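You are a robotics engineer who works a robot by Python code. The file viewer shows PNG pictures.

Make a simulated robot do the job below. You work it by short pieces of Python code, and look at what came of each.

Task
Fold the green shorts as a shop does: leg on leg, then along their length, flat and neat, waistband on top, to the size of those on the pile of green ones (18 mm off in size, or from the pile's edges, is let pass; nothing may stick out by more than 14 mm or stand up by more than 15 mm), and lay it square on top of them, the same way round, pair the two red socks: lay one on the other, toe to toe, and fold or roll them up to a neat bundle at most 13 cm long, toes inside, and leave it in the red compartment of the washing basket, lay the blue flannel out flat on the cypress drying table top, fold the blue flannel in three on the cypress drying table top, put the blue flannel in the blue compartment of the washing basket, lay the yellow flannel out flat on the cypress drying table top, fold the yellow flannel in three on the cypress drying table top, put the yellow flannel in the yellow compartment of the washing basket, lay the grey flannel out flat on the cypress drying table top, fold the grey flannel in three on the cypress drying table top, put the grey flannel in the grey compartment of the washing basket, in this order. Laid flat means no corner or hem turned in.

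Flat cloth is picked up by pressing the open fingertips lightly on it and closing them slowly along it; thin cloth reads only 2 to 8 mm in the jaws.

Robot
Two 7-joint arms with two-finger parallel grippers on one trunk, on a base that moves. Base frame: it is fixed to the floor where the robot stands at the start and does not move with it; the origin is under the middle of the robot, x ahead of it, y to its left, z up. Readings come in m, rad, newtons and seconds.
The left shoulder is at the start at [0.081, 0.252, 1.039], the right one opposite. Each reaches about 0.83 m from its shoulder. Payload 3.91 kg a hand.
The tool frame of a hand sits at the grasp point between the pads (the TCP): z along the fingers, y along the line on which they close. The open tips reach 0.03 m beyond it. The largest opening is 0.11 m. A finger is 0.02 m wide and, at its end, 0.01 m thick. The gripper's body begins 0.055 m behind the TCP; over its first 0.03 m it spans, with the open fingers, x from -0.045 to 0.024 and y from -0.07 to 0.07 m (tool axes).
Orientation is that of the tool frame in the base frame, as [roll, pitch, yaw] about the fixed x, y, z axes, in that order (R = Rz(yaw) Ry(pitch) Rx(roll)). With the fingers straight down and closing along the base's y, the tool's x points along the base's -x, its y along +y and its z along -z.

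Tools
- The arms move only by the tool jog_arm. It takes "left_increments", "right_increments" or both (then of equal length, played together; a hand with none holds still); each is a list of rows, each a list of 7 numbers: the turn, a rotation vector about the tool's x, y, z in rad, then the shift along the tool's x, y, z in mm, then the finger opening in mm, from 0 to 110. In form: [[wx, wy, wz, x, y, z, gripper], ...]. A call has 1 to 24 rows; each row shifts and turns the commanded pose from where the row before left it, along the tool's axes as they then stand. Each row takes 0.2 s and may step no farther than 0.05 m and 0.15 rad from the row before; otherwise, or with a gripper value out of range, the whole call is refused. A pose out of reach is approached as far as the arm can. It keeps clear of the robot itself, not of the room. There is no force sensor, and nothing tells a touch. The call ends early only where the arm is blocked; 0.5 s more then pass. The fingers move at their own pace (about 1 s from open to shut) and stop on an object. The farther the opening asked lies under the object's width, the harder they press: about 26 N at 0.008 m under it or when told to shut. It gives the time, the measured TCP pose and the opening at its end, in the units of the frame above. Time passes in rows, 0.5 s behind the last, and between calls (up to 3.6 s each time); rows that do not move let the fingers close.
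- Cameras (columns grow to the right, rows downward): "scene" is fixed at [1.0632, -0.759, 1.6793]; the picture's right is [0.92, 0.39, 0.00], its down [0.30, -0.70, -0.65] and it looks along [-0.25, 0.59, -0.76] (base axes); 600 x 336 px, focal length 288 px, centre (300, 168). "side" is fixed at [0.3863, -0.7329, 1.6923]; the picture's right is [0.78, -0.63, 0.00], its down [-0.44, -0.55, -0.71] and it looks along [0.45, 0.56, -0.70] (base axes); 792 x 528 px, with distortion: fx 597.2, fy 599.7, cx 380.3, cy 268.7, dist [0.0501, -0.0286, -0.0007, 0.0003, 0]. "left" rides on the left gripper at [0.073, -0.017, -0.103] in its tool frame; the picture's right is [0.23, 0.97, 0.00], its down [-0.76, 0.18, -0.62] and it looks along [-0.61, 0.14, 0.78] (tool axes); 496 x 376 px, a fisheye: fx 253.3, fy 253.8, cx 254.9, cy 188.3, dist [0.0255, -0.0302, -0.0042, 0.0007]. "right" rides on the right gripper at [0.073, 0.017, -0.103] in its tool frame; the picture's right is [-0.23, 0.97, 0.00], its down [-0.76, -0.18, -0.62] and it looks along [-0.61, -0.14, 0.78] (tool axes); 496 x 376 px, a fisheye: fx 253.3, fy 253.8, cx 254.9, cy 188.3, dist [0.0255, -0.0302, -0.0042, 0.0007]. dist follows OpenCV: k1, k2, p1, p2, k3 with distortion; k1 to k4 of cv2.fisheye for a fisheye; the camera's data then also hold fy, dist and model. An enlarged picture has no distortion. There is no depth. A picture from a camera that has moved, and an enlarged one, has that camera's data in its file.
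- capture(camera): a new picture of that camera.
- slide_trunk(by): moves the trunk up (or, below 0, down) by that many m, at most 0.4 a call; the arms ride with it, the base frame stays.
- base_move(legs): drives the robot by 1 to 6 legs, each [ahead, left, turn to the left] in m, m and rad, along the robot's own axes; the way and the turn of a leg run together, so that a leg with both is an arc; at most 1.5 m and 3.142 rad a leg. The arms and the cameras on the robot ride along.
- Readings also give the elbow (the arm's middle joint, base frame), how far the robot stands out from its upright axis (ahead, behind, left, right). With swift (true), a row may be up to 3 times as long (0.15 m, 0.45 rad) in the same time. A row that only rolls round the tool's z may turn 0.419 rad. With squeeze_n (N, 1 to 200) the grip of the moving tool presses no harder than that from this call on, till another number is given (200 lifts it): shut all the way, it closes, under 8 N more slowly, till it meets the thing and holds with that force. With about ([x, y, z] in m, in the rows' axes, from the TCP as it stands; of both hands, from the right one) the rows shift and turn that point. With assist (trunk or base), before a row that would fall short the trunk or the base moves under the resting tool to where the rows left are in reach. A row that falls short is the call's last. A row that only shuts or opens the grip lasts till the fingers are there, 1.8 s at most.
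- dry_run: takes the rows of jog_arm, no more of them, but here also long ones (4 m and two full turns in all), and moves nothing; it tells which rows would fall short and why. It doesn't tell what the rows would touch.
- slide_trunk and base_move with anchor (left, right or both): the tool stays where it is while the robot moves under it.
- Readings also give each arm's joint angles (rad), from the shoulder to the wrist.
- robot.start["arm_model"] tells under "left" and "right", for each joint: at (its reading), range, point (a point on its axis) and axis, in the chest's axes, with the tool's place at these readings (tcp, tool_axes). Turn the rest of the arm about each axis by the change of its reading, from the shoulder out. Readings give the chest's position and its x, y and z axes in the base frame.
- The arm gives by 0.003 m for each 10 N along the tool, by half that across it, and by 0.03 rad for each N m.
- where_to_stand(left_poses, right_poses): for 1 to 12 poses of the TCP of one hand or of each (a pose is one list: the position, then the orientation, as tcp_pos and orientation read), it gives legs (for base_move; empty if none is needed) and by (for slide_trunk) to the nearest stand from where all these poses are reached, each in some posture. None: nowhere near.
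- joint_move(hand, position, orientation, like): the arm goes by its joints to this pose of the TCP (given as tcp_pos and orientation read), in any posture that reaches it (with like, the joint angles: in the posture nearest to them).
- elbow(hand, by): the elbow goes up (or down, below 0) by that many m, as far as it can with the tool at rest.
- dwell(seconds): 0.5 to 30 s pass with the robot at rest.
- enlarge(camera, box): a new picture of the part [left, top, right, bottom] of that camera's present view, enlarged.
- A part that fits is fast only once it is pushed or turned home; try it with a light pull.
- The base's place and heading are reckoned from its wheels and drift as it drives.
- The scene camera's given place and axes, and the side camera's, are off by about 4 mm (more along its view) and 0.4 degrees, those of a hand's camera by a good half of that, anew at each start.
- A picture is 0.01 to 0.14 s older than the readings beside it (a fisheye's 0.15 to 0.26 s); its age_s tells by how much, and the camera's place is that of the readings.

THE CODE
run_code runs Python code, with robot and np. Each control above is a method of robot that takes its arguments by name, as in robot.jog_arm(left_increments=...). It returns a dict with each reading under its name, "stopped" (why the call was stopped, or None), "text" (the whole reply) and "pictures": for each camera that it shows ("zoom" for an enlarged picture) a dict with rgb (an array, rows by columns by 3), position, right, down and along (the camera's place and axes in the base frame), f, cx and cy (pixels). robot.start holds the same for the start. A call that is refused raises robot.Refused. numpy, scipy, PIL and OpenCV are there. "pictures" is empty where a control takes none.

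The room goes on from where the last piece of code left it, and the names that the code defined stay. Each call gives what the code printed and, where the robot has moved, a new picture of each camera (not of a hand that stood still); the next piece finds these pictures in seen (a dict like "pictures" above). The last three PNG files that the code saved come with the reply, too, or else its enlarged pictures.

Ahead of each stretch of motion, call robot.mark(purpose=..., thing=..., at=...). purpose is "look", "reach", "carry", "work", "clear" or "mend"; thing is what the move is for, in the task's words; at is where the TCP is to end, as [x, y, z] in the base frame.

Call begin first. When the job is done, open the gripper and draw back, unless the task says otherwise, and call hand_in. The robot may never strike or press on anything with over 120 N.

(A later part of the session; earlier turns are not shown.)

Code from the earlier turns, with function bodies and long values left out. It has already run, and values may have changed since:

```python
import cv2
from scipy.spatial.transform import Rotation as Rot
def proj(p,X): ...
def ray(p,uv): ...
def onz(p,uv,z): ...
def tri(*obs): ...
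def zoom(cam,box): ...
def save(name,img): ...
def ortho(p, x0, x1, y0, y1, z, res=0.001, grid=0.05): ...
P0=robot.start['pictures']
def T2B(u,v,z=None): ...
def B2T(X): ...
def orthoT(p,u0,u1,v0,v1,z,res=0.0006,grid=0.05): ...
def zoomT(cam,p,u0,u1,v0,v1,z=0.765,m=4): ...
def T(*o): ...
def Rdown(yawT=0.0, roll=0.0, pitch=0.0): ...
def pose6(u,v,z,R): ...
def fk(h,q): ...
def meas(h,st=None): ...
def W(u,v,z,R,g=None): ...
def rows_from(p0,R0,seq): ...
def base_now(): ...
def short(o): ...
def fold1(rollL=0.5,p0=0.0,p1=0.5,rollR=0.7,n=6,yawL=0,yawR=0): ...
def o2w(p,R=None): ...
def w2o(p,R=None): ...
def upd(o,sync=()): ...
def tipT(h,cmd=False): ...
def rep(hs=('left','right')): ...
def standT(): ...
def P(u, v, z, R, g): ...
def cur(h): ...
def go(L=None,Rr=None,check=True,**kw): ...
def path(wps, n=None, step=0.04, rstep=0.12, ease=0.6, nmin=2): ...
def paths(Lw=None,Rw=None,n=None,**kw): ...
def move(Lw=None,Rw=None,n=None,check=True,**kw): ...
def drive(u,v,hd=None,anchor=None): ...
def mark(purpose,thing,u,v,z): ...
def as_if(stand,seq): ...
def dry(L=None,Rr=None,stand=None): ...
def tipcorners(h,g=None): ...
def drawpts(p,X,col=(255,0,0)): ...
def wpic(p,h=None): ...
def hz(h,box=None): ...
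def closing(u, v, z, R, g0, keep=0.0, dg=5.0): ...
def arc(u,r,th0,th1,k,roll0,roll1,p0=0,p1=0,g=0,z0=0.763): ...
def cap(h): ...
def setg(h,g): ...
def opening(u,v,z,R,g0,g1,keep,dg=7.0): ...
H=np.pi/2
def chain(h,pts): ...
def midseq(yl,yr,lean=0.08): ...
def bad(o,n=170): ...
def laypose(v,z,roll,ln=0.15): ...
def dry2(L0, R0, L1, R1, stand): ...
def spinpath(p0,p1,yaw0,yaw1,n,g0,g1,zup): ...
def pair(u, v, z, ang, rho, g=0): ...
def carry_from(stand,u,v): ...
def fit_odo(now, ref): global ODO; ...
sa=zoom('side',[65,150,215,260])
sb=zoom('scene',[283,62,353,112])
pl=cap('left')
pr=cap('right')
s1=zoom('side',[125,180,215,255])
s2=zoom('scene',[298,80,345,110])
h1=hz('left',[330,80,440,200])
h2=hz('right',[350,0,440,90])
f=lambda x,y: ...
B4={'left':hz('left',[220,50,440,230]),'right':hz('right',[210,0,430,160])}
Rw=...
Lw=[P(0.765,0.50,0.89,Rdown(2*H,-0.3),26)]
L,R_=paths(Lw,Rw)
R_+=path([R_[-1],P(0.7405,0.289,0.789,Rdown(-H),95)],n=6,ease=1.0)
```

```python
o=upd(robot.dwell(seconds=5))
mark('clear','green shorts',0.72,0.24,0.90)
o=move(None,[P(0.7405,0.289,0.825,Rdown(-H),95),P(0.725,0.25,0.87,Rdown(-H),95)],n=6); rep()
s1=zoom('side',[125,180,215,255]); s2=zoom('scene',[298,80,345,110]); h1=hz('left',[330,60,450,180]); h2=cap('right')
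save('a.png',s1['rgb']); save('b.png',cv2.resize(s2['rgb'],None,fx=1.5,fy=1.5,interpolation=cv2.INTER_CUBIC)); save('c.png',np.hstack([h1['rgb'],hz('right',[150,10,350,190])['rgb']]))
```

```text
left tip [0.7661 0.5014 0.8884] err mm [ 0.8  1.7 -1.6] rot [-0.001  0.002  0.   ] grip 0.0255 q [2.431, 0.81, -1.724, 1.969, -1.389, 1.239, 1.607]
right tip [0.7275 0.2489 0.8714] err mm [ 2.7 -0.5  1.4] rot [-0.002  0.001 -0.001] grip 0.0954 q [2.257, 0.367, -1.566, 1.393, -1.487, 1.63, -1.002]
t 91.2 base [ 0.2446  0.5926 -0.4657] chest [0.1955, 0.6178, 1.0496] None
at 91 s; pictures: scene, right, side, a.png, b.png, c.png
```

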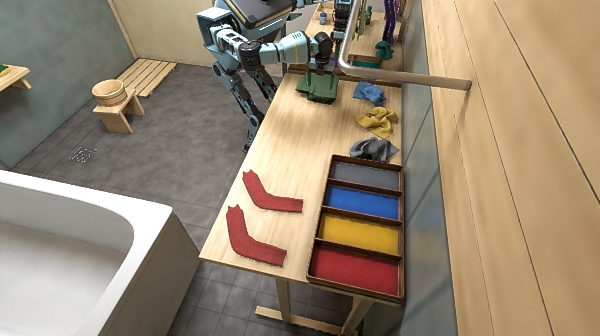

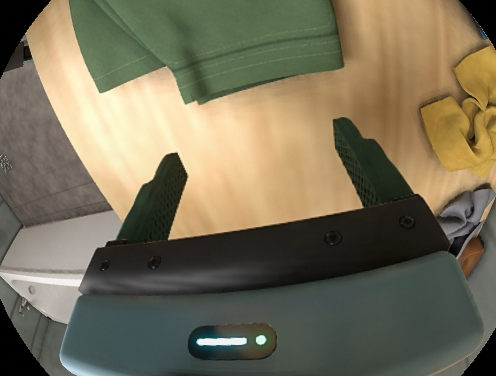

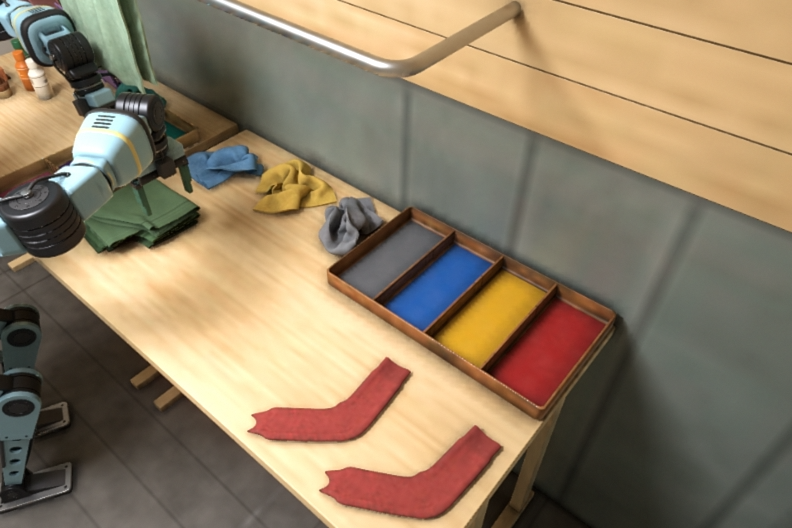

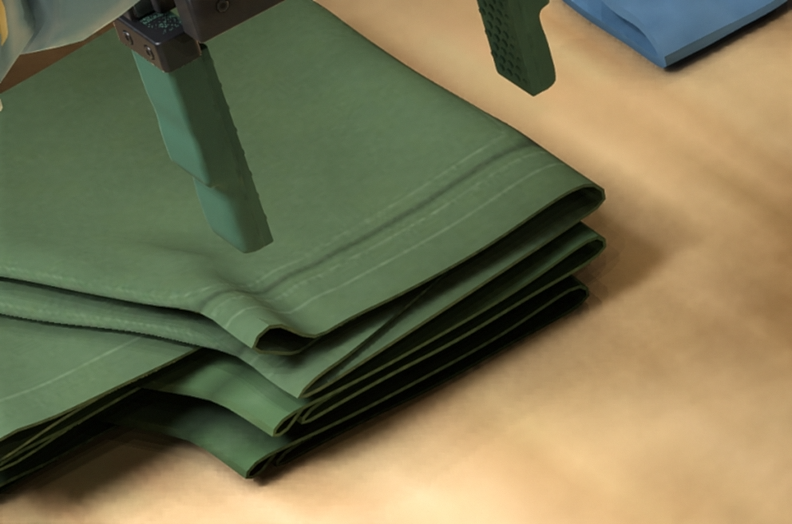

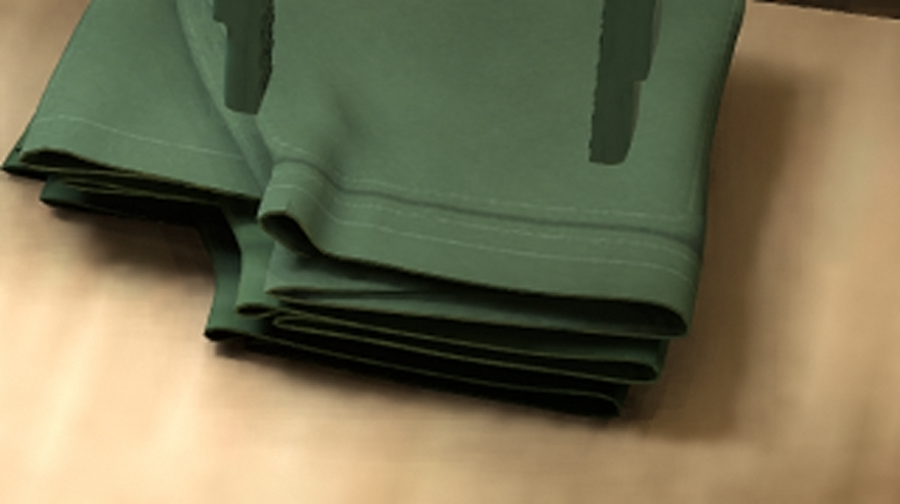

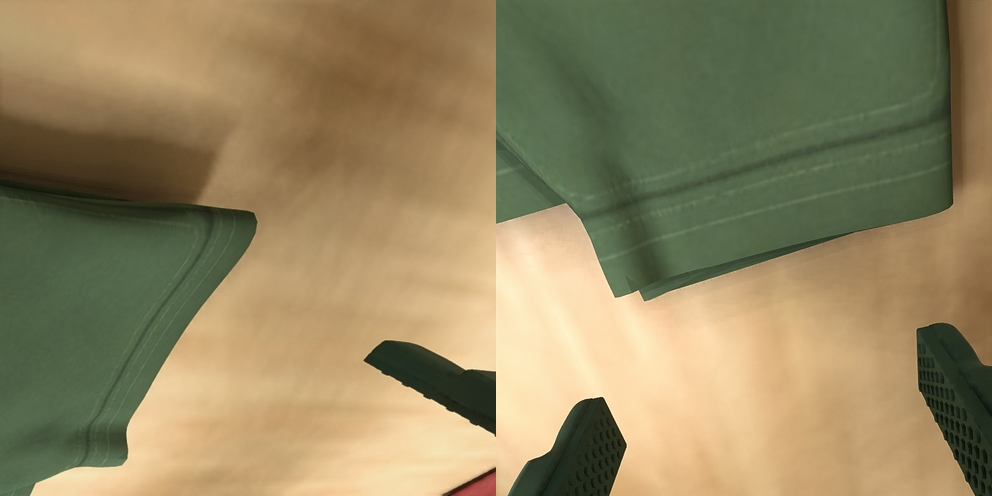

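```python
tc=tipcorners('right')
print(B2T(tc))
s3=zoom('side',[120,160,210,235]); s4=zoom('scene',[295,72,345,104])
save('a.png',drawpts(s3,tc)); save('b.png',cv2.resize(drawpts(s4,tc),None,fx=1.5,fy=1.5,interpolation=cv2.INTER_CUBIC))
print(proj(s3,tc).round(),(proj(s4,tc)*1.5).round())
```

```text
[[0.6798 0.2589 0.8715]
 [0.6698 0.2589 0.8715]
 [0.6698 0.2389 0.8715]
 [0.6798 0.2389 0.8715]
 [0.7752 0.2588 0.8713]
 [0.7852 0.2588 0.8713]
 [0.7852 0.2388 0.8713]
 [0.7752 0.2388 0.8713]]
[[239. 354.]
 [211. 370.]
 [248. 397.]
 [276. 381.]
 [496. 212.]
 [522. 198.]
 [560. 223.]
 [534. 237.]] [[270. 192.]
 [239. 188.]
 [225. 224.]
 [257. 228.]
 [574. 231.]
 [607. 235.]
 [597. 273.]
 [564. 268.]]
at 91 s; pictures: a.png, b.png
```

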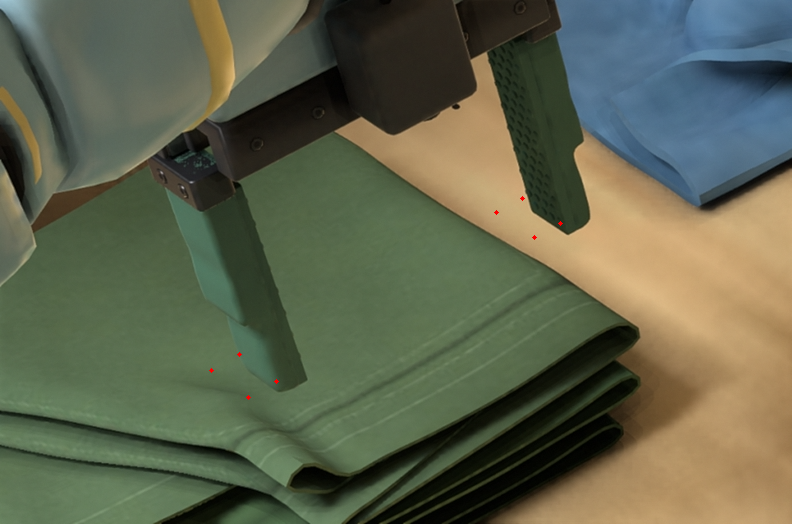

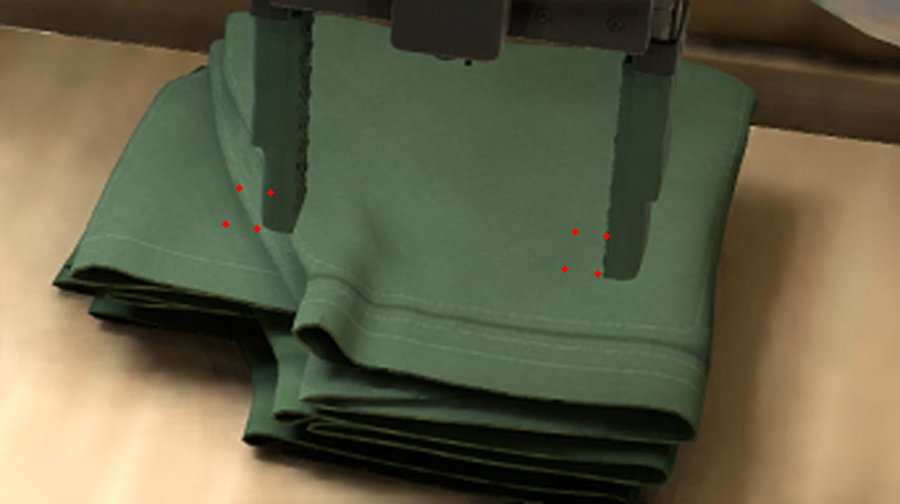

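```python
from scipy.ndimage import gaussian_filter, uniform_filter
def rotfix(p,pred,act):
    a=ray(p,act)[0]; b=ray(p,pred)[0]; ax=np.cross(a,b); return Rot.from_rotvec(ax/np.linalg.norm(ax)*np.arcsin(np.linalg.norm(ax))).as_matrix()
FIX={'side':rotfix(s3,(405,309),(437,308)),'scene':rotfix(s4,(410/1.5,248/1.5),(448/1.5,254.5/1.5))}
def fx(p,c):
    q=dict(p)
    for k in('right','down','along'): q[k]=FIX[c]@p[k]
    return q
def fz(c,box): return fx(zoom(c,box),c)
PF={c:fx(P0[c],c) for c in('side','scene')}
def fzT(c,u0,u1,v0,v1,z=0.77): return fx(zoomT(c,PF[c],u0,u1,v0,v1,z),c)
def sweep(ps,u0,u1,v0,v1,zs,res=0.0007,win=25,hp=4):
    best=[]
    for z in zs:
        ims=[]
        for p in ps:
            g=orthoT(p,u0,u1,v0,v1,z,res=res,grid=0).astype(np.float32).sum(2); ok=g>6
            g=np.log(g+10); g=gaussian_filter(g,0.8)-gaussian_filter(g,hp); ims.append((g,ok))
        sc=0;n=0
        for i in range(len(ims)):
            for j in range(i+1,len(ims)):
                a,b=ims[i][0],ims[j][0]
                c=uniform_filter(a*b,win)/np.sqrt(np.maximum(uniform_filter(a*a,win)*uniform_filter(b*b,win),1e-14))
                ok=ims[i][1]&ims[j][1]; sc=sc+c*ok; n=n+ok
        best.append(sc/np.maximum(n,1))
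    best=np.array(best); return np.array(zs)[best.argmax(0)],best.max(0)
ps=[fx(sa,'side'),fx(sb,'scene'),B4['left'],B4['right']]
zs_=np.arange(0.785,0.83,0.001)
Z,Q=sweep(ps,0.58,0.83,0.25,0.47,zs_)
im=cv2.applyColorMap(((Z-0.785)/0.045*255).astype(np.uint8),cv2.COLORMAP_JET)[...,::-1]*(Q>0.15)[...,None]
save('a.png',cv2.resize(np.hstack([im]+[orthoT(p,0.58,0.83,0.25,0.47,0.805,res=0.0007,grid=0) for p in ps[:3]]),None,fx=1.2,fy=1.2))
print((Z[10::28,10::28]*1000).round().astype(int)); print(Q[10::28,10::28].round(1))
```

```text
[[804 816 822 823 829 820 797 801 787 809 823]
 [806 785 789 786 807 807 808 800 801 807 800]
 [814 810 788 806 798 806 804 812 810 785 807]
 [814 814 810 809 812 820 811 810 807 785 806]
 [806 813 809 812 807 809 807 810 803 797 791]
 [793 787 828 810 810 807 807 806 804 789 789]
 [808 811 813 810 812 802 806 805 805 790 790]
 [808 812 813 810 813 811 808 811 819 820 818]
 [811 814 809 813 820 813 788 790 785 811 810]
 [812 815 810 815 812 812 812 800 788 814 792]
 [788 820 786 809 811 790 829 806 809 790 805]
 [828 790 806 804 807 785 808 791 799 790 793]
 [787 823 820 822 817 829 829 809 829 801 805]]
[[0.3 0.2 0.3 0.2 0.1 0.3 0.3 0.3 0.4 0.4 0.7]
 [0.2 0.2 0.1 0.3 0.3 0.3 0.3 0.2 0.3 0.2 0.4]
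 [0.3 0.3 0.2 0.4 0.4 0.4 0.4 0.3 0.4 0.4 0.4]
 [0.3 0.3 0.1 0.2 0.1 0.1 0.2 0.2 0.3 0.2 0.4]
 [0.3 0.2 0.3 0.1 0.2 0.2 0.2 0.2 0.3 0.2 0.3]
 [0.2 0.2 0.1 0.1 0.1 0.2 0.1 0.3 0.3 0.6 0.5]
 [0.2 0.2 0.1 0.2 0.1 0.1 0.3 0.2 0.3 0.3 0.6]
 [0.3 0.2 0.2 0.1 0.  0.2 0.2 0.2 0.1 0.2 0.3]
 [0.3 0.3 0.2 0.1 0.1 0.2 0.2 0.2 0.2 0.3 0.5]
 [0.2 0.5 0.3 0.1 0.2 0.3 0.2 0.2 0.4 0.2 0.2]
 [0.2 0.2 0.2 0.3 0.2 0.1 0.2 0.2 0.2 0.4 0.2]
 [0.1 0.2 0.1 0.1 0.1 0.1 0.2 0.2 0.3 0.5 0.2]
 [0.3 0.2 0.1 0.1 0.2 0.2 0.4 0.2 0.1 0.2 0.3]]
at 91 s; pictures: a.png
```

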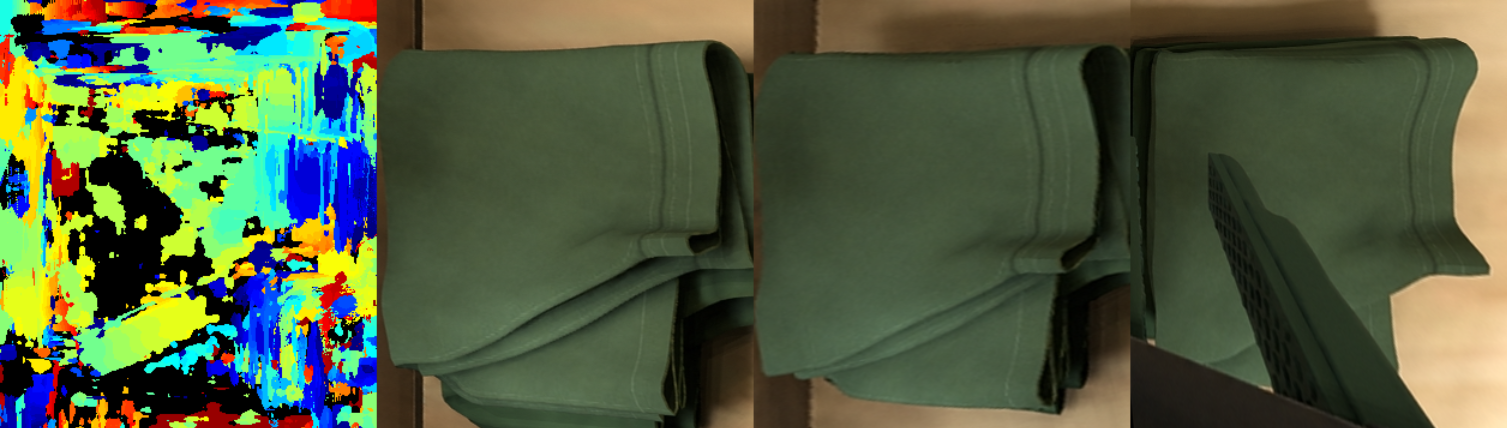

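```python
k1=fzT('side',0.47,0.86,-0.66,-0.18); k2=fzT('scene',0.47,0.86,-0.66,-0.18)
oa=orthoT(k1,0.46,0.88,-0.68,-0.18,0.765,res=0.0005); ob=orthoT(k2,0.46,0.88,-0.68,-0.18,0.765,res=0.0005)
save('a.png',oa); save('b.png',ob); save('c.png',k1['rgb'])
```

```text
at 91 s; pictures: a.png, b.png, c.png
```

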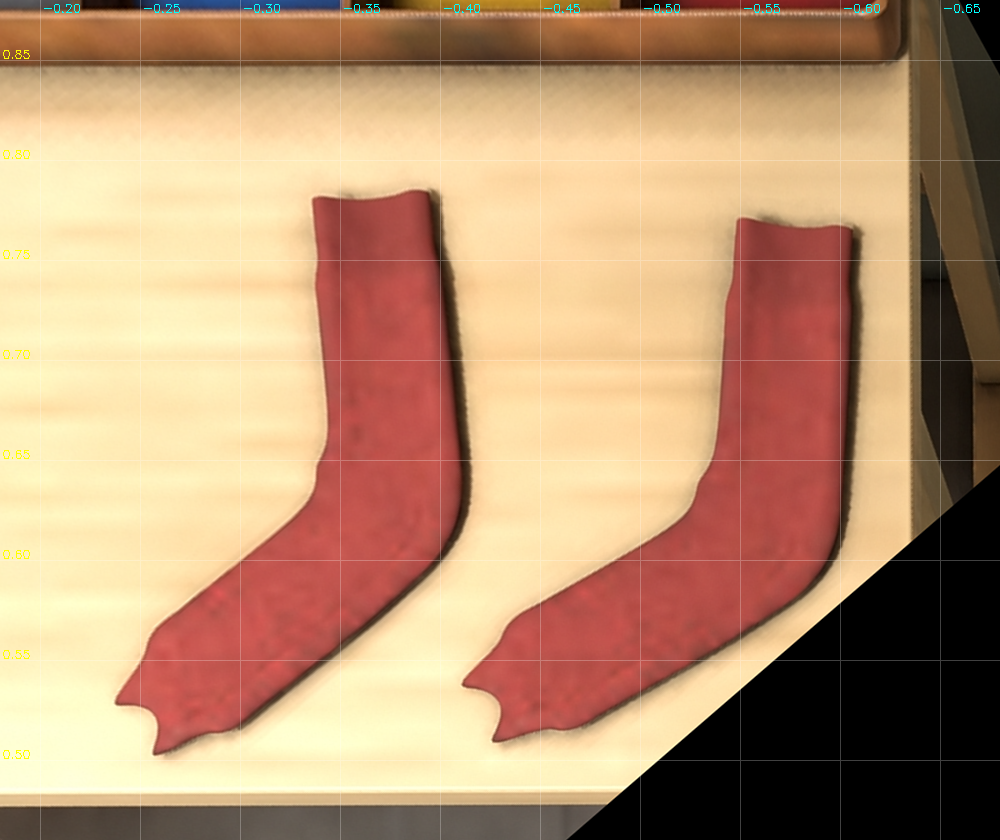

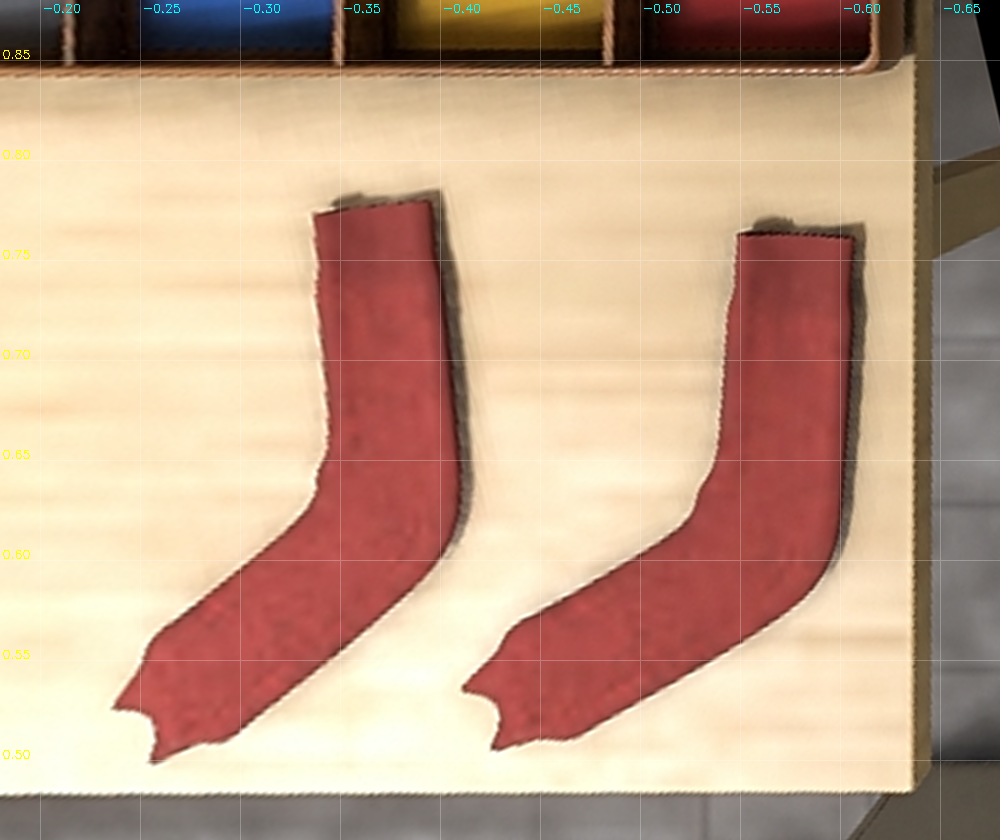

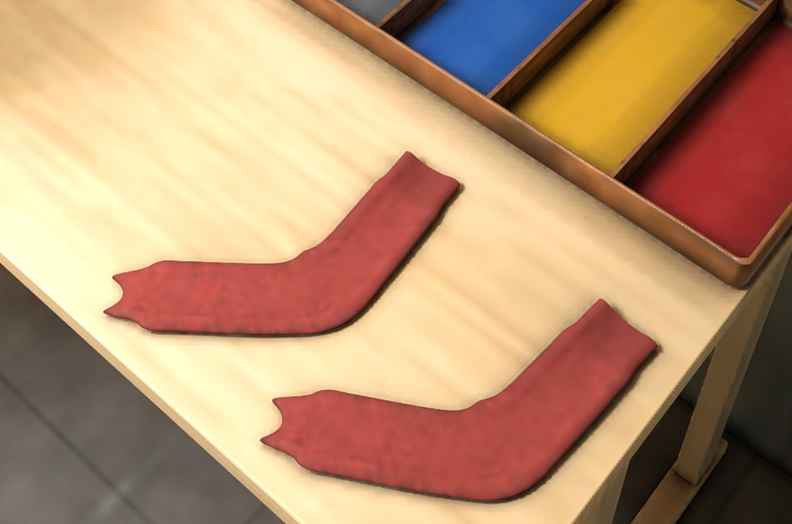

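```python
def redmask(p,u0,u1,v0,v1,z,res=0.001):
    im=orthoT(p,u0,u1,v0,v1,z,res=res,grid=0).astype(float); m=(im[...,0]>1.7*im[...,1])&(im[...,0]>50)
    r,c=np.nonzero(m); return np.c_[u1-r*res,v1-c*res]
pts=redmask(k1,0.49,0.81,-0.63,-0.2,0.766)
sA=pts[pts[:,1]>-0.25-(pts[:,0]-0.40)*1.0 if False else ((pts[:,1]>-0.45)&(pts[:,0]>0.585))|((pts[:,1]>-0.395)&(pts[:,0]<=0.585))]
sB=np.array([p for p in pts if not(((p[1]>-0.45)&(p[0]>0.585))|((p[1]>-0.395)&(p[0]<=0.585)))])
from scipy.spatial import cKDTree
def icp(a,b,th=0.16):
    ca,cb=a.mean(0),b.mean(0); tr=cKDTree(b); R=np.array([[np.cos(th),-np.sin(th)],[np.sin(th),np.cos(th)]]); t=cb-R@ca
    for i in range(60):
        q=a@R.T+t; d,j=tr.query(q); m=b[j]; Hm=(a-ca).T@(m-m.mean(0)); th=np.arctan2(Hm[0,1]-Hm[1,0],Hm[0,0]+Hm[1,1])
        R=np.array([[np.cos(th),-np.sin(th)],[np.sin(th),np.cos(th)]]); t=m.mean(0)-R@ca
    return th,R,t
def pca(a):
    w,v=np.linalg.eigh(np.cov(a.T)); x=v[:,1]*np.sign(v[0,1]); return np.arctan2(x[1],x[0])
print(len(sA),len(sB),sA.mean(0),sB.mean(0),pca(sA)-pca(sB))
heel=np.array([0.615,-0.375]); toe=np.array([0.517,-0.247]); cuff=np.array([0.782,-0.366])
df=(toe-heel)/np.linalg.norm(toe-heel); dl=(cuff-heel)/np.linalg.norm(cuff-heel)
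def rot2(v,a): return np.array([np.cos(a)*v[0]-np.sin(a)*v[1],np.sin(a)*v[0]+np.cos(a)*v[1]])
def refl(X,c,n,loss):
    d=(X-c)@n; m=d>0; Y=X.copy(); Y[m]-=np.outer(2*d[m],n); return Y,m
def bundle(a1,t1,a2,t2):
    c1=heel+a1*df; n1=rot2(df,t1); c2=heel+a2*dl; n2=rot2(dl,t2)
    Y,m1=refl(sA,c1,n1,0); Z,m2=refl(Y,c2,n2,0)
    rc=cv2.minAreaRect((Z*1000).astype(np.float32)); return Z,m1,m2,sorted(rc[1]),(c1,n1,c2,n2)
ims=[]
for a1,t1,a2,t2 in [(0.062,0.24,0.06,-0.24),(0.062,0.15,0.06,-0.15),(0.06,0.18,0.055,-0.18),(0.055,0.2,0.06,-0.12)]:
    Z,m1,m2,sz,fl=bundle(a1,t1,a2,t2); print(a1,t1,a2,t2,np.round(sz),'toe',refl(toe[None],fl[0],fl[1],0)[0],'cuff',refl(cuff[None],fl[2],fl[3],0)[0])
    im=np.zeros((320,300,3),np.uint8)
    for msk,ch in((~m1&~m2,0),(m1,1),(m2,2)):
        q=Z[msk]; r_=((0.72-q[:,0])*2000).astype(int); c_=((-0.28-q[:,1])*2000).astype(int); ok=(r_>=0)&(r_<319)&(c_>=0)&(c_<299)
        for dr in(0,1):
            for dc in(0,1): im[r_[ok]+dr,c_[ok]+dc,ch]=200
    ims.append(im)
save('a.png',np.hstack(ims))
```

```text
20004 19860 [ 0.6373 -0.3473] [ 0.6279 -0.5361] 0.15821951490928193
0.062 0.24 0.06 -0.24 [ 89. 125.] toe [[ 0.6672 -0.3678]] cuff [[ 0.5773 -0.3274]]
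0.062 0.15 0.06 -0.15 [ 86. 130.] toe [[ 0.6582 -0.3832]] cuff [[ 0.5709 -0.3456]]
0.06 0.18 0.055 -0.18 [ 84. 130.] toe [[ 0.6644 -0.3809]] cuff [[ 0.5629 -0.3382]]
0.055 0.2 0.06 -0.12 [ 85. 125.] toe [[ 0.6739 -0.3839]] cuff [[ 0.5695 -0.3519]]
at 91 s; pictures: a.png
```

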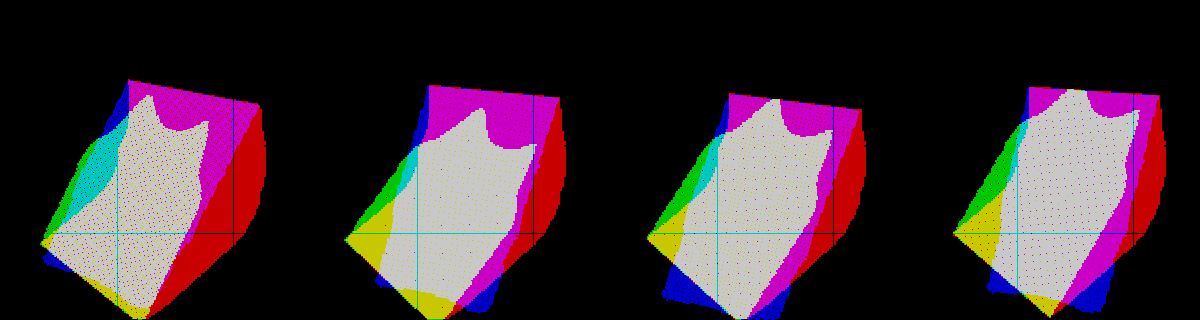

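```python
rep()
res=[]
sA0=sA; sA=sA0[::7]
for a1 in np.arange(0.044,0.066,0.004):
  for a2 in np.arange(0.054,0.072,0.004):
    for t1 in (0.1,0.15,0.2,0.25):
      for t2 in (-0.1,-0.15,-0.2,-0.25):
        Z,m1,m2,sz,fl=bundle(a1,t1,a2,t2)
        Y,_=refl(sA,fl[0],fl[1],0); over=((Y[m1]-fl[2])@fl[3]).max()
        D=Z[:,None,:] if False else cv2.convexHull((Z*1000).astype(np.float32))[:,0]
        dia=np.linalg.norm(D[:,None]-D[None],axis=2).max()
        res.append((round(sz[1]),round(sz[0]),round(float(dia)),round(over*1000),round(a1,3),t1,round(a2,3),t2))
for r_ in sorted([r_ for r_ in res if r_[3]<=2],key=lambda r_:r_[0]+0.5*r_[1]+0.5*r_[2])[:8]: print(r_)
for r_ in sorted([r_ for r_ in res if r_[3]<=12],key=lambda r_:r_[0]+0.5*r_[1]+0.5*r_[2])[:4]: print(r_)
yB=np.radians(28); yA=np.radians(37)
def sockseq():
    L=[P(0.54,-0.44,0.86,Rdown(yB+1.2),40),P(0.537,-0.44,0.82,Rdown(yB),40),P(0.537,-0.44,0.762,Rdown(yB),40),P(0.535,-0.35,0.83,Rdown(yB),0),P(0.532,-0.266,0.765,Rdown(yA),0),P(0.6,-0.32,0.85,Rdown(yA+0.2,0.1,-0.1),0),P(0.65,-0.365,0.785,Rdown(yA+0.35,0.3,-0.5),0)]
    R_=[P(0.745,-0.575,0.86,Rdown(-H),40),P(0.745,-0.575,0.82,Rdown(-H-0.07),40),P(0.745,-0.575,0.762,Rdown(-H-0.07),40),P(0.75,-0.47,0.83,Rdown(-H),0),P(0.762,-0.367,0.765,Rdown(-H+0.09),0),P(0.76,-0.5,0.86,Rdown(-H+0.09),0),P(0.76,-0.5,0.86,Rdown(-H+0.09),0)]
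    return L,R_
L,R_=sockseq()
for st in [(0.24,-0.17,-0.45),(0.22,-0.18,-0.45),(0.22,-0.2,-0.4),(0.2,-0.17,-0.5),(0.24,-0.2,-0.35)]:
    print(st,bad(dry(L,R_,st),110))
```

```text
left tip [0.7661 0.5014 0.8884] err mm [ 0.8  1.7 -1.6] rot [-0.001  0.002  0.   ] grip 0.0255 q [2.431, 0.81, -1.724, 1.969, -1.389, 1.239, 1.607]
right tip [0.7275 0.2489 0.8714] err mm [ 2.7 -0.5  1.4] rot [-0.002  0.001 -0.001] grip 0.0954 q [2.257, 0.367, -1.566, 1.393, -1.487, 1.63, -1.002]
t 91.2 base [ 0.2446  0.5926 -0.4657] chest [0.1955, 0.6178, 1.0496] None
(121, 83, 123, 2, np.float64(0.048), 0.1, np.float64(0.066), -0.15)
(121, 85, 126, 1, np.float64(0.052), 0.1, np.float64(0.062), -0.2)
(124, 83, 124, 0, np.float64(0.048), 0.1, np.float64(0.066), -0.1)
(124, 83, 124, -1, np.float64(0.052), 0.1, np.float64(0.062), -0.1)
(123, 84, 126, 0, np.float64(0.052), 0.1, np.float64(0.062), -0.15)
(123, 86, 124, 1, np.float64(0.052), 0.15, np.float64(0.066), -0.2)
(122, 86, 126, 1, np.float64(0.056), 0.2, np.float64(0.062), -0.2)
(120, 88, 129, 2, np.float64(0.052), 0.1, np.float64(0.062), -0.25)
(119, 82, 124, 4, np.float64(0.048), 0.1, np.float64(0.062), -0.1)
(116, 86, 126, 10, np.float64(0.052), 0.25, np.float64(0.062), -0.2)
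(118, 83, 127, 11, np.float64(0.048), 0.15, np.float64(0.062), -0.15)
(120, 85, 121, 10, np.float64(0.048), 0.2, np.float64(0.066), -0.15)
(0.24, -0.17, -0.45) {'left ': 'row 7 (row 7: the arm would meet the other arm; short by 0.027 m and 0.122 rad; the last pose is in reach with'}
(0.22, -0.18, -0.45) {'left ': 'row 7 (row 7: the arm would meet the other arm; short by 0.027 m and 0.122 rad; the last pose is in reach with'}
(0.22, -0.2, -0.4) {'left ': 'row 7 (row 7: the arm would meet the other arm; short by 0.027 m and 0.122 rad; the last pose is in reach with'}
(0.2, -0.17, -0.5) {'left ': 'row 7 (row 7: the arm would meet the other arm; short by 0.027 m and 0.122 rad; another posture of the arm rea'}
(0.24, -0.2, -0.35) {'left ': 'row 7 (row 7: the arm would meet the other arm; short by 0.027 m and 0.122 rad; the last pose is in reach with'}
at 91 s; pictures: scene, side
```

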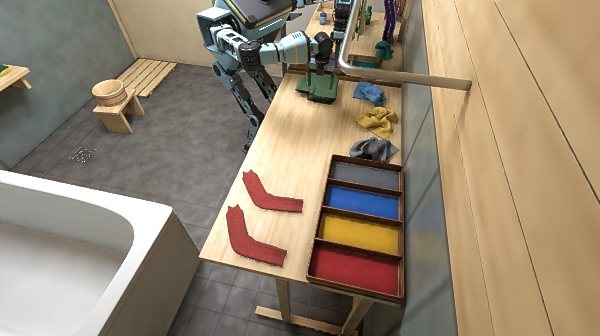

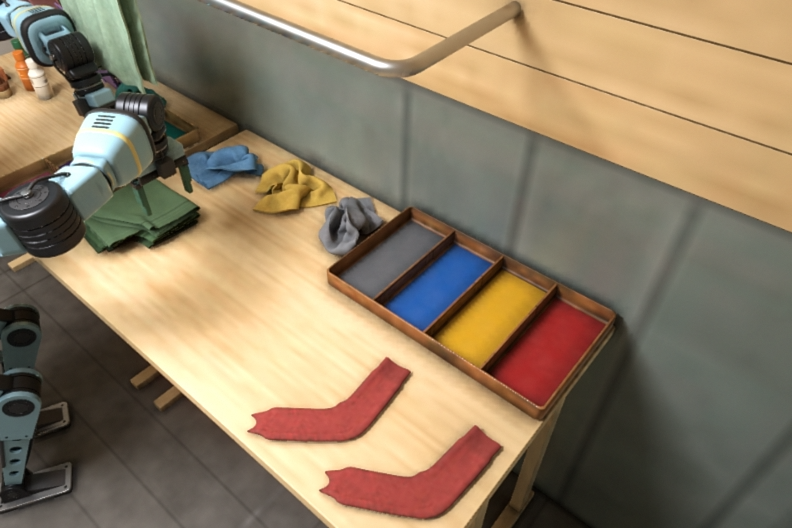

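```python
mark('reach','red socks',0.745,-0.575,0.84)
o=drive(0.23,-0.18,-0.44); rep()
tl=tipT('left',1); tr=tipT('right',1)
def yawT(h):
    R=cur(h)[1]; y=B2T(R[:,1]); return np.arctan2(y[1],y[0])-H
print(yawT('left'),yawT('right'))
Lw=[P(0.69,-0.30,0.885,Rdown(2*H-0.9,-0.15),36),P(0.60,-0.37,0.87,Rdown(2*H-1.8,0),36),P(0.539,-0.441,0.825,Rdown(yB),36)]
Rw=[P(0.745,-0.575,0.825,Rdown(-H-0.07),36)]
L,R_=paths(Lw,Rw,rstep=0.14,ease=0.3); print(len(L))
o=go(L,R_); rep()
pl=cap('left'); pr=cap('right')
save('c.png',np.hstack([orthoT(pl,0.46,0.88,-0.66,-0.2,0.766,res=0.0007),orthoT(pr,0.46,0.88,-0.66,-0.2,0.766,res=0.0007)]))
```

```text
STOPPED time_s: 111.2
left_tcp_pos: [0.7874, -0.0153, 0.9175]
left_orientation: [2.841, 0.002, 0.227]
left_grip_width: 0.0255
left_joint angles: [2.431, 0.808, -1.724, 1.969, -1.389, 1.239, 1.607]
left_elbow: [0.6873, 0.335, 1.1023]
right_tcp_pos: [0.8094, -0.277, 0.9006]
right_orientation: [-3.138, 0.003, 1.796]
right_grip_width: 0.0954
right_joint angles: [2.257, 0.367, -1.566, 1.395, -1.487, 1.63, -1.0]
right_elbow: [0.5729, -0.472, 1.0705]
trunk travel left (down, up): [-0.3, 0.215]
robot x, y, heading: [0.261, -0.0488, -0.234]
stands out: [0.645, 0.316, 0.54, 0.409]
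chest position: [0.3241, -0.0617, 1.0503]
chest axes: [[0.8097, -0.1942, -0.5537], [0.2332, 0.9724, 0.0], [0.5385, -0.1291, 0.8327]]
stopped in leg 1: the robot was blocked (the scanner: something stands in the base's way); the commanded pose is now the measured one
left tip [ 0.7522 -0.184   0.8888] err mm [0. 0. 0.] rot [0. 0. 0.] grip 0.0255 q [2.431, 0.808, -1.724, 1.969, -1.389, 1.239, 1.607]
right tip [ 0.7188 -0.4357  0.8706] err mm [0. 0. 0.] rot [0. 0. 0.] grip 0.0954 q [2.257, 0.367, -1.566, 1.395, -1.487, 1.63, -1.0]
t 111.2 base [ 0.2304 -0.0978 -0.4447] chest [0.3241, -0.0617, 1.0503] stopped in leg 1: the robot was blocked (the scanner: something stands in the base's way); the commanded pose is now the measured one
-3.1246376298737863 -1.5562683788374616
22
Traceback (most recent call last):
  File "code61", line 11, in <module>
    o=go(L,R_); rep()
  File "code14", line 36, in go
    if bad: raise RuntimeError('dry run: %s'%bad)
            ^^^^^^^^^^^^^^^^^^^^^^^^^^^^^^^^^^^^^
RuntimeError: dry run: {'left hand would fall short': "row 22 (row 22: the arm would meet the robot's body; short by 0.01 m and 0.087 rad; no clear posture reaches the last pose from here; it does with the base 0.0 m ahead and -0.1 to the left; it does with the tool turned by [-0.192, -0.175, 0.0] rad about the base axes; with assist the robot looks for a place from which the rows are in reach)"}
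at 111 s; pictures: scene, right, left, side
```

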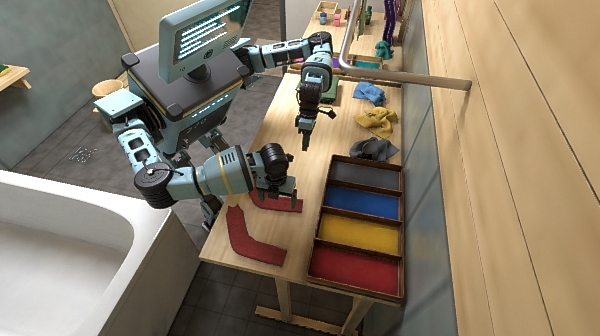

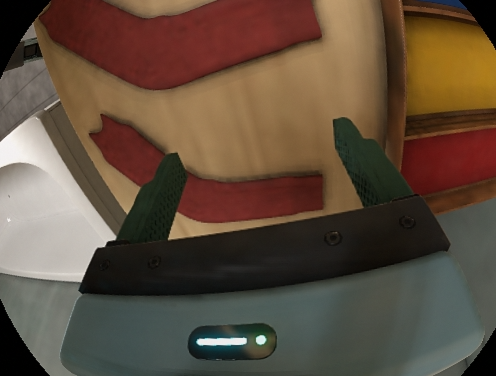

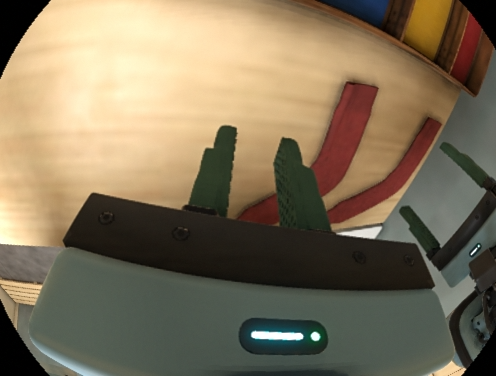

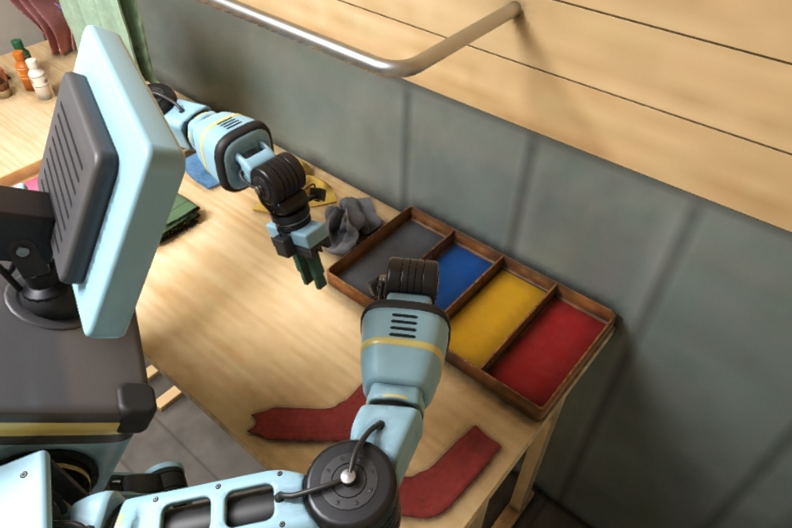

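```python
pl=cap('left'); pr=cap('right')
save('c.png',np.hstack([orthoT(pl,0.46,0.92,-0.66,-0.2,0.765,res=0.0006),orthoT(pr,0.46,0.92,-0.66,-0.2,0.765,res=0.0006)]))
```

```text
at 111 s; pictures: c.png
```

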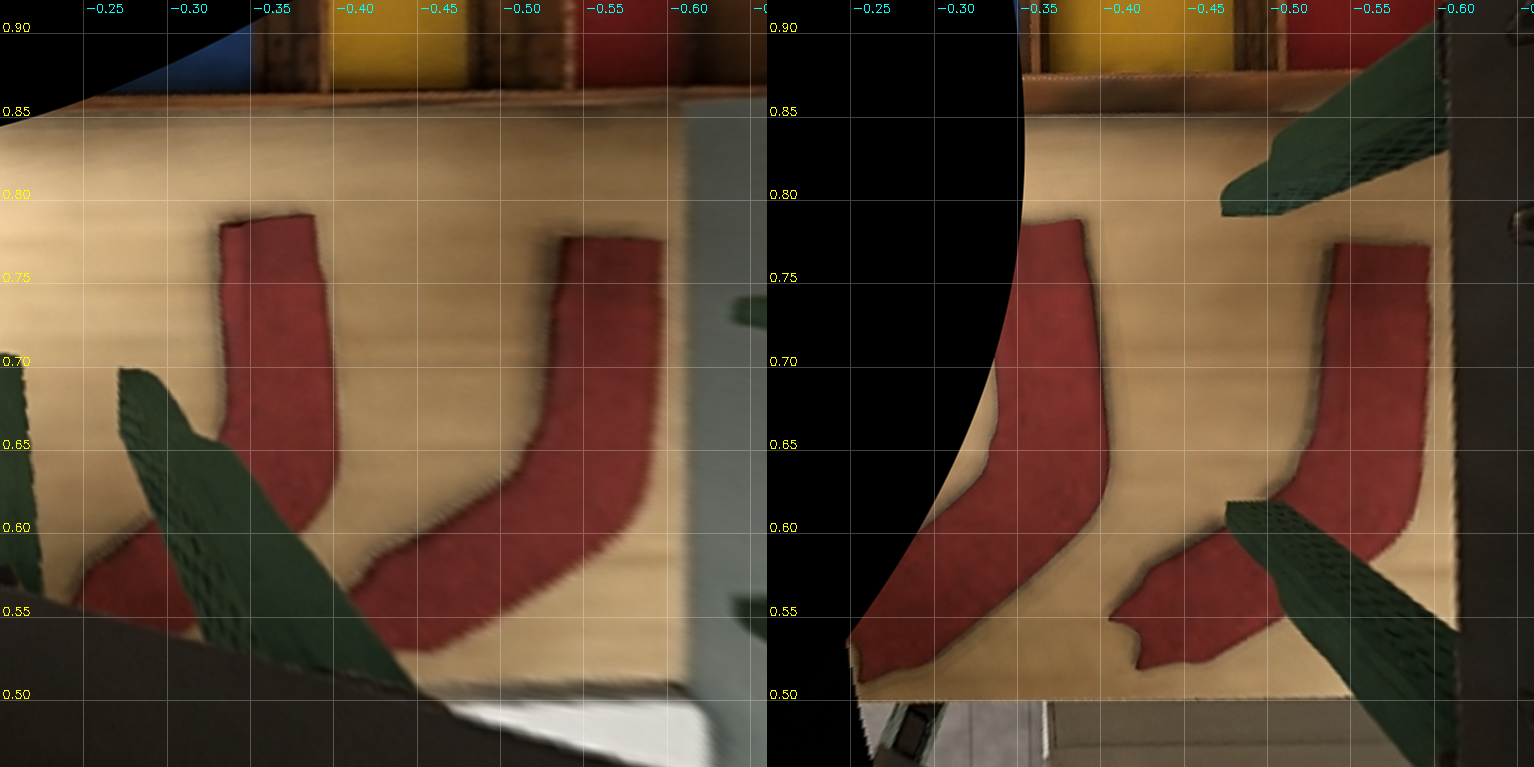

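```python
fit_odo([(0.776,-0.540),(0.774,-0.598),(0.549,-0.405),(0.518,-0.422),(0.790,-0.388),(0.510,-0.254),(0.786,-0.333)],[(0.767,-0.549),(0.764,-0.606),(0.537,-0.411),(0.508,-0.426),(0.782,-0.395),(0.501,-0.256),(0.777,-0.337)])
print(standT())
def Rax(yaw,along=0.0,side=0.0):
    # jaws close along the table direction yaw+90deg; along>0: hand leans toward that direction; side>0: leans toward direction yaw (away from its camera)
    R=Rdown(yaw); y=R[:,1]; x=R[:,0]
    return Rot.from_rotvec(along*np.cross([0,0,1],y)+side*np.cross([0,0,1],-x)).as_matrix()@R
pre=[P(0.69,-0.30,0.885,Rdown(2*H-0.9,-0.15),36),P(0.60,-0.37,0.87,Rdown(2*H-1.8,0),36)]
Rw=[P(0.745,-0.575,0.825,Rdown(-H-0.07),36)]*3+[P(0.745,-0.575,0.762,Rdown(-H-0.07),36),P(0.745,-0.56,0.82,Rdown(-H-0.07),36)]
for al,si in [(0,0),(0,0.15),(0,-0.15),(0.06,0),(0.1,0),(0.06,-0.1)]:
    R=Rax(yB,al,si)
    Lw=pre+[P(0.533,-0.425,0.81,R,36),P(0.533,-0.438,0.762,R,36),P(0.533,-0.42,0.82,R,36)]
    print(al,si,bad(dry(Lw,Rw),120))
```

```text
turn -0.007730492116863034 resid [[-1.9, 2.2], [-1.2, 1.3], [2.3, 1.7], [0.5, -0.4], [-1.4, 0.1], [1.2, -2.3], [0.6, -2.5]]
ODO [-0.0213  0.0002 -0.0324]
[ 0.2233 -0.1001 -0.4524]
0 0 {}
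0 0.15 {}
0 -0.15 {'left ': "row 3, 4, 5 (row 3: the arm would meet the robot's body; short by 0.013 m and 0.105 rad; the last pose is in reach with "}
0.06 0 {}
0.1 0 {}
0.06 -0.1 {}
at 111 s; pictures: scene, side
```

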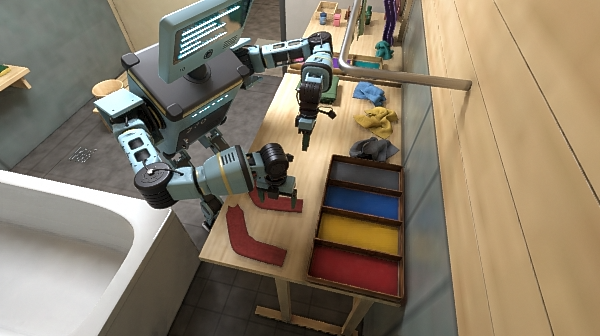

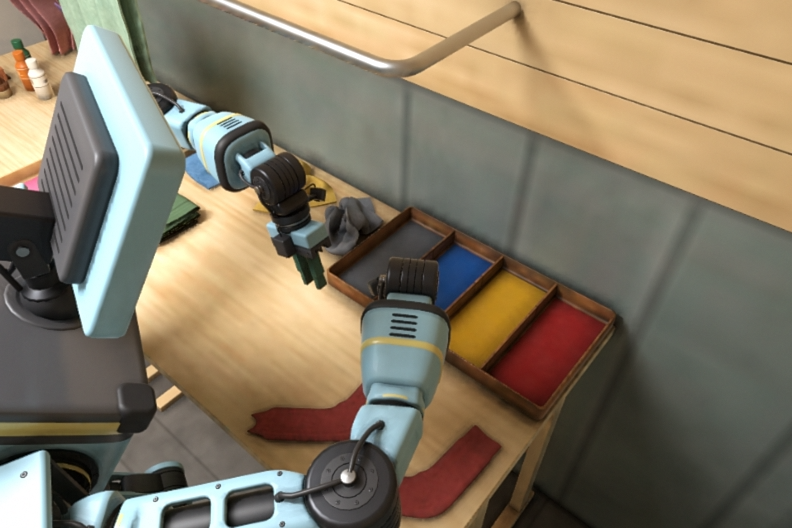

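```python
dB=np.array([np.cos(yB+H),np.sin(yB+H)])
for si in (0.0,0.1,0.15,0.2):
    R=Rax(yB,0.0,si)
    Lw=pre+[P(0.533,-0.435,0.81,R,36),P(0.536,-0.448,0.762,R,36),P(0.5435,-0.462,0.762,R,6),P(0.5435,-0.45,0.80,R,6)]
    print(si,bad(dry(Lw,Rw+[Rw[-1]]),120))
```

```text
0.0 {'left ': "row 5, 6 (row 5: the arm would meet the robot's body; short by 0.016 m and 0.0 rad; no clear posture reaches the last po"}
0.1 {}
0.15 {}
0.2 {}
at 111 s; pictures: scene, side
```

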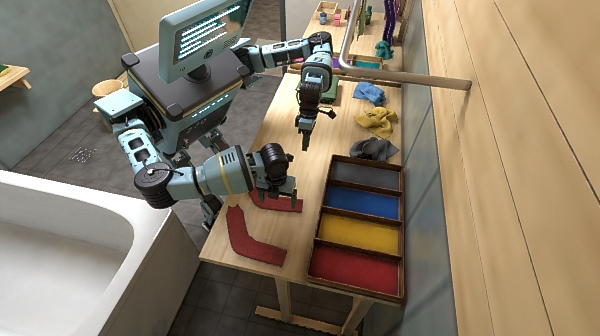

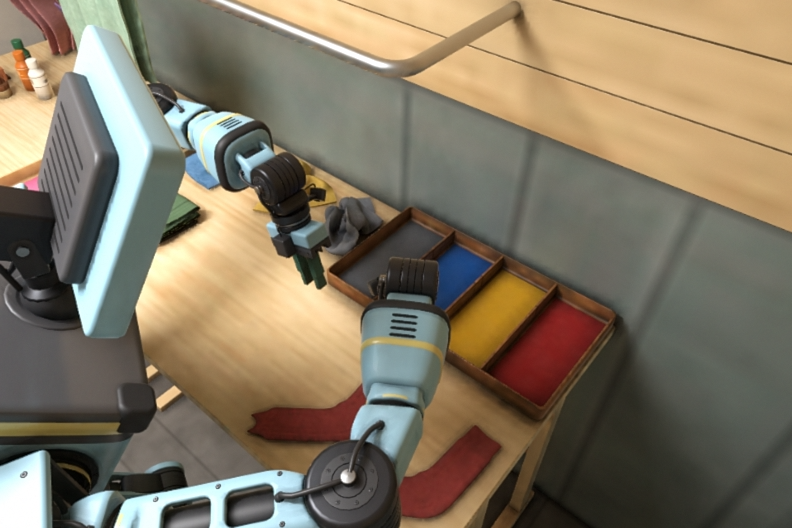

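```python
mark('reach','red socks',0.744,-0.577,0.79)
RLs=Rax(yB,0,0.1); RRs=Rdown(-H-0.07)
Lw=pre+[P(0.535,-0.442,0.80,RLs,36)]
Rw=[P(0.74,-0.55,0.85,RRs,50),P(0.744,-0.577,0.80,RRs,36)]
L,R_=paths(Lw,Rw,rstep=0.14,ease=0.3); print(len(L))
o=go(L,R_); rep()
pl=hz('left',[120,20,380,240]); pr=hz('right',[120,20,380,240])
save('c.png',np.hstack([orthoT(pl,0.47,0.62,-0.53,-0.37,0.766,res=0.0003,grid=0.02),orthoT(pr,0.67,0.82,-0.65,-0.49,0.766,res=0.0003,grid=0.02)]))
```

```text
22
left tip [ 0.5351 -0.4406  0.801 ] err mm [-0.3  1.5  0.9] rot [-0.003 -0.001  0.003] grip 0.0357 q [2.187, -0.218, -1.665, 1.312, -1.456, 1.4, -0.677]
right tip [ 0.7421 -0.576   0.8001] err mm [-2.2  0.5  0.1] rot [ 0.005 -0.004  0.004] grip 0.0365 q [2.14, 0.377, -1.597, 0.956, -1.564, 1.529, -1.377]
t 116.5 base [ 0.2233 -0.1001 -0.4524] chest [0.3242, -0.0617, 1.0499] None
at 117 s; pictures: scene, right, left, side, c.png
```

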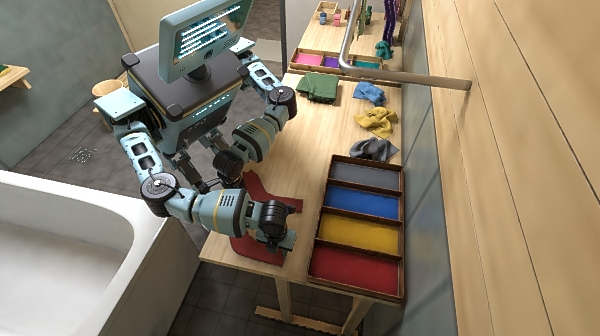

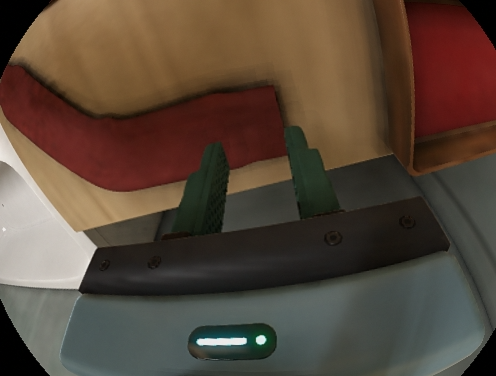

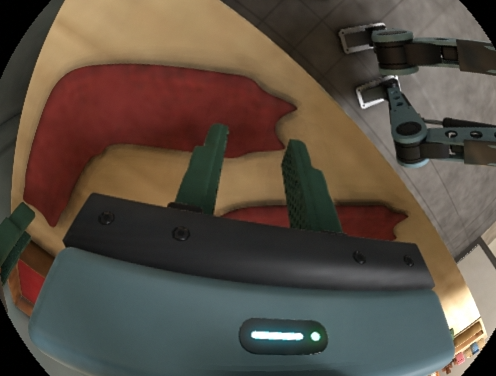

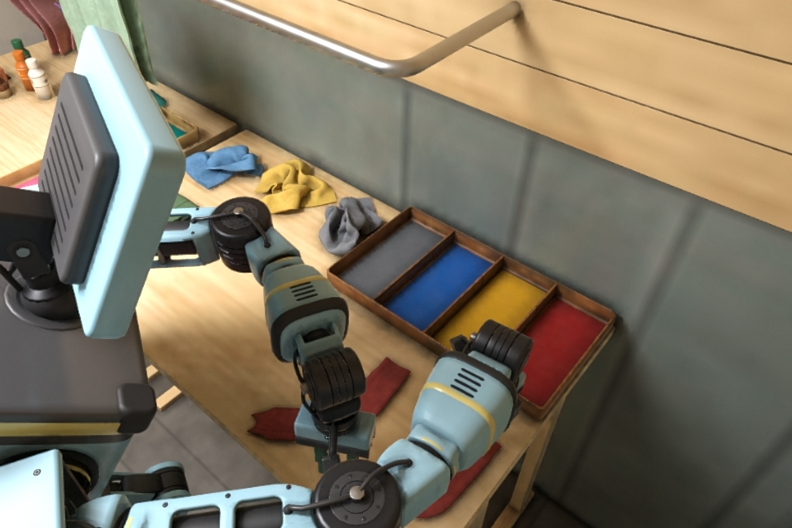

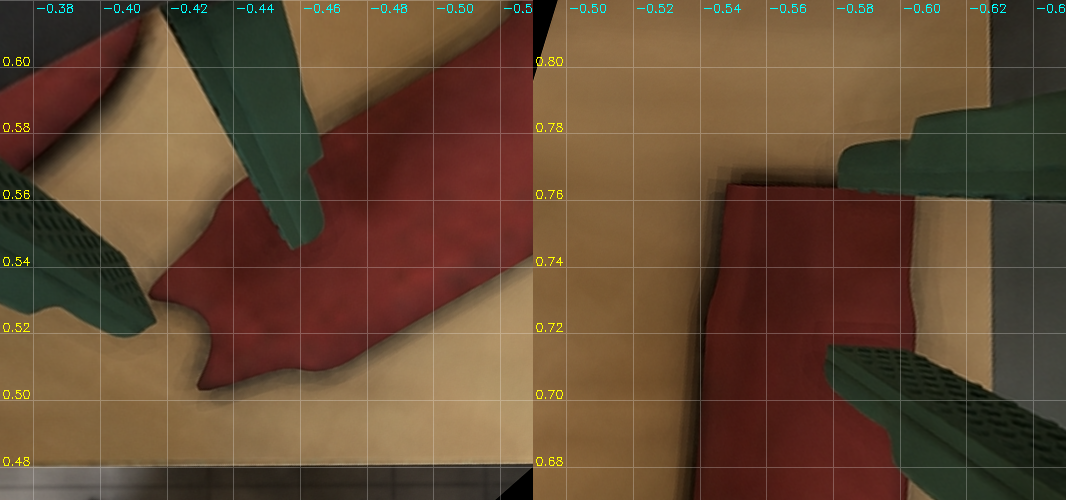

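```python
gT=(0.531,-0.4485); gC=(0.743,-0.576); zp=0.761
L,R_=paths([P(*gT,zp,RLs,36)],[P(*gC,zp,RRs,36)],n=5,ease=1.0)
o=go(L+[L[-1]]+closing(*gT,zp,RLs,36,keep=-1,dg=6),R_+[R_[-1]]+closing(*gC,zp,RRs,36,keep=-1,dg=6)); rep()
a=hz('left'); b=hz('right'); save('a.png',np.hstack([a['rgb'],b['rgb']]))
```

```text
left tip [ 0.5375 -0.461   0.7621] err mm [-1.6  1.4  1.1] rot [-0.002 -0.007  0.001] grip 0.0036 q [1.997, -0.281, -1.564, 1.175, -1.67, 1.485, -0.744]
right tip [ 0.726  -0.5744  0.7614] err mm [-1.5  0.3  0.4] rot [-0.001 -0.01  -0.   ] grip 0.0033 q [2.08, 0.436, -1.614, 1.07, -1.599, 1.463, -1.318]
t 119.5 base [ 0.2233 -0.1001 -0.4524] chest [0.3237, -0.0631, 1.0496] None
at 119 s; pictures: scene, right, left, side, a.png
```

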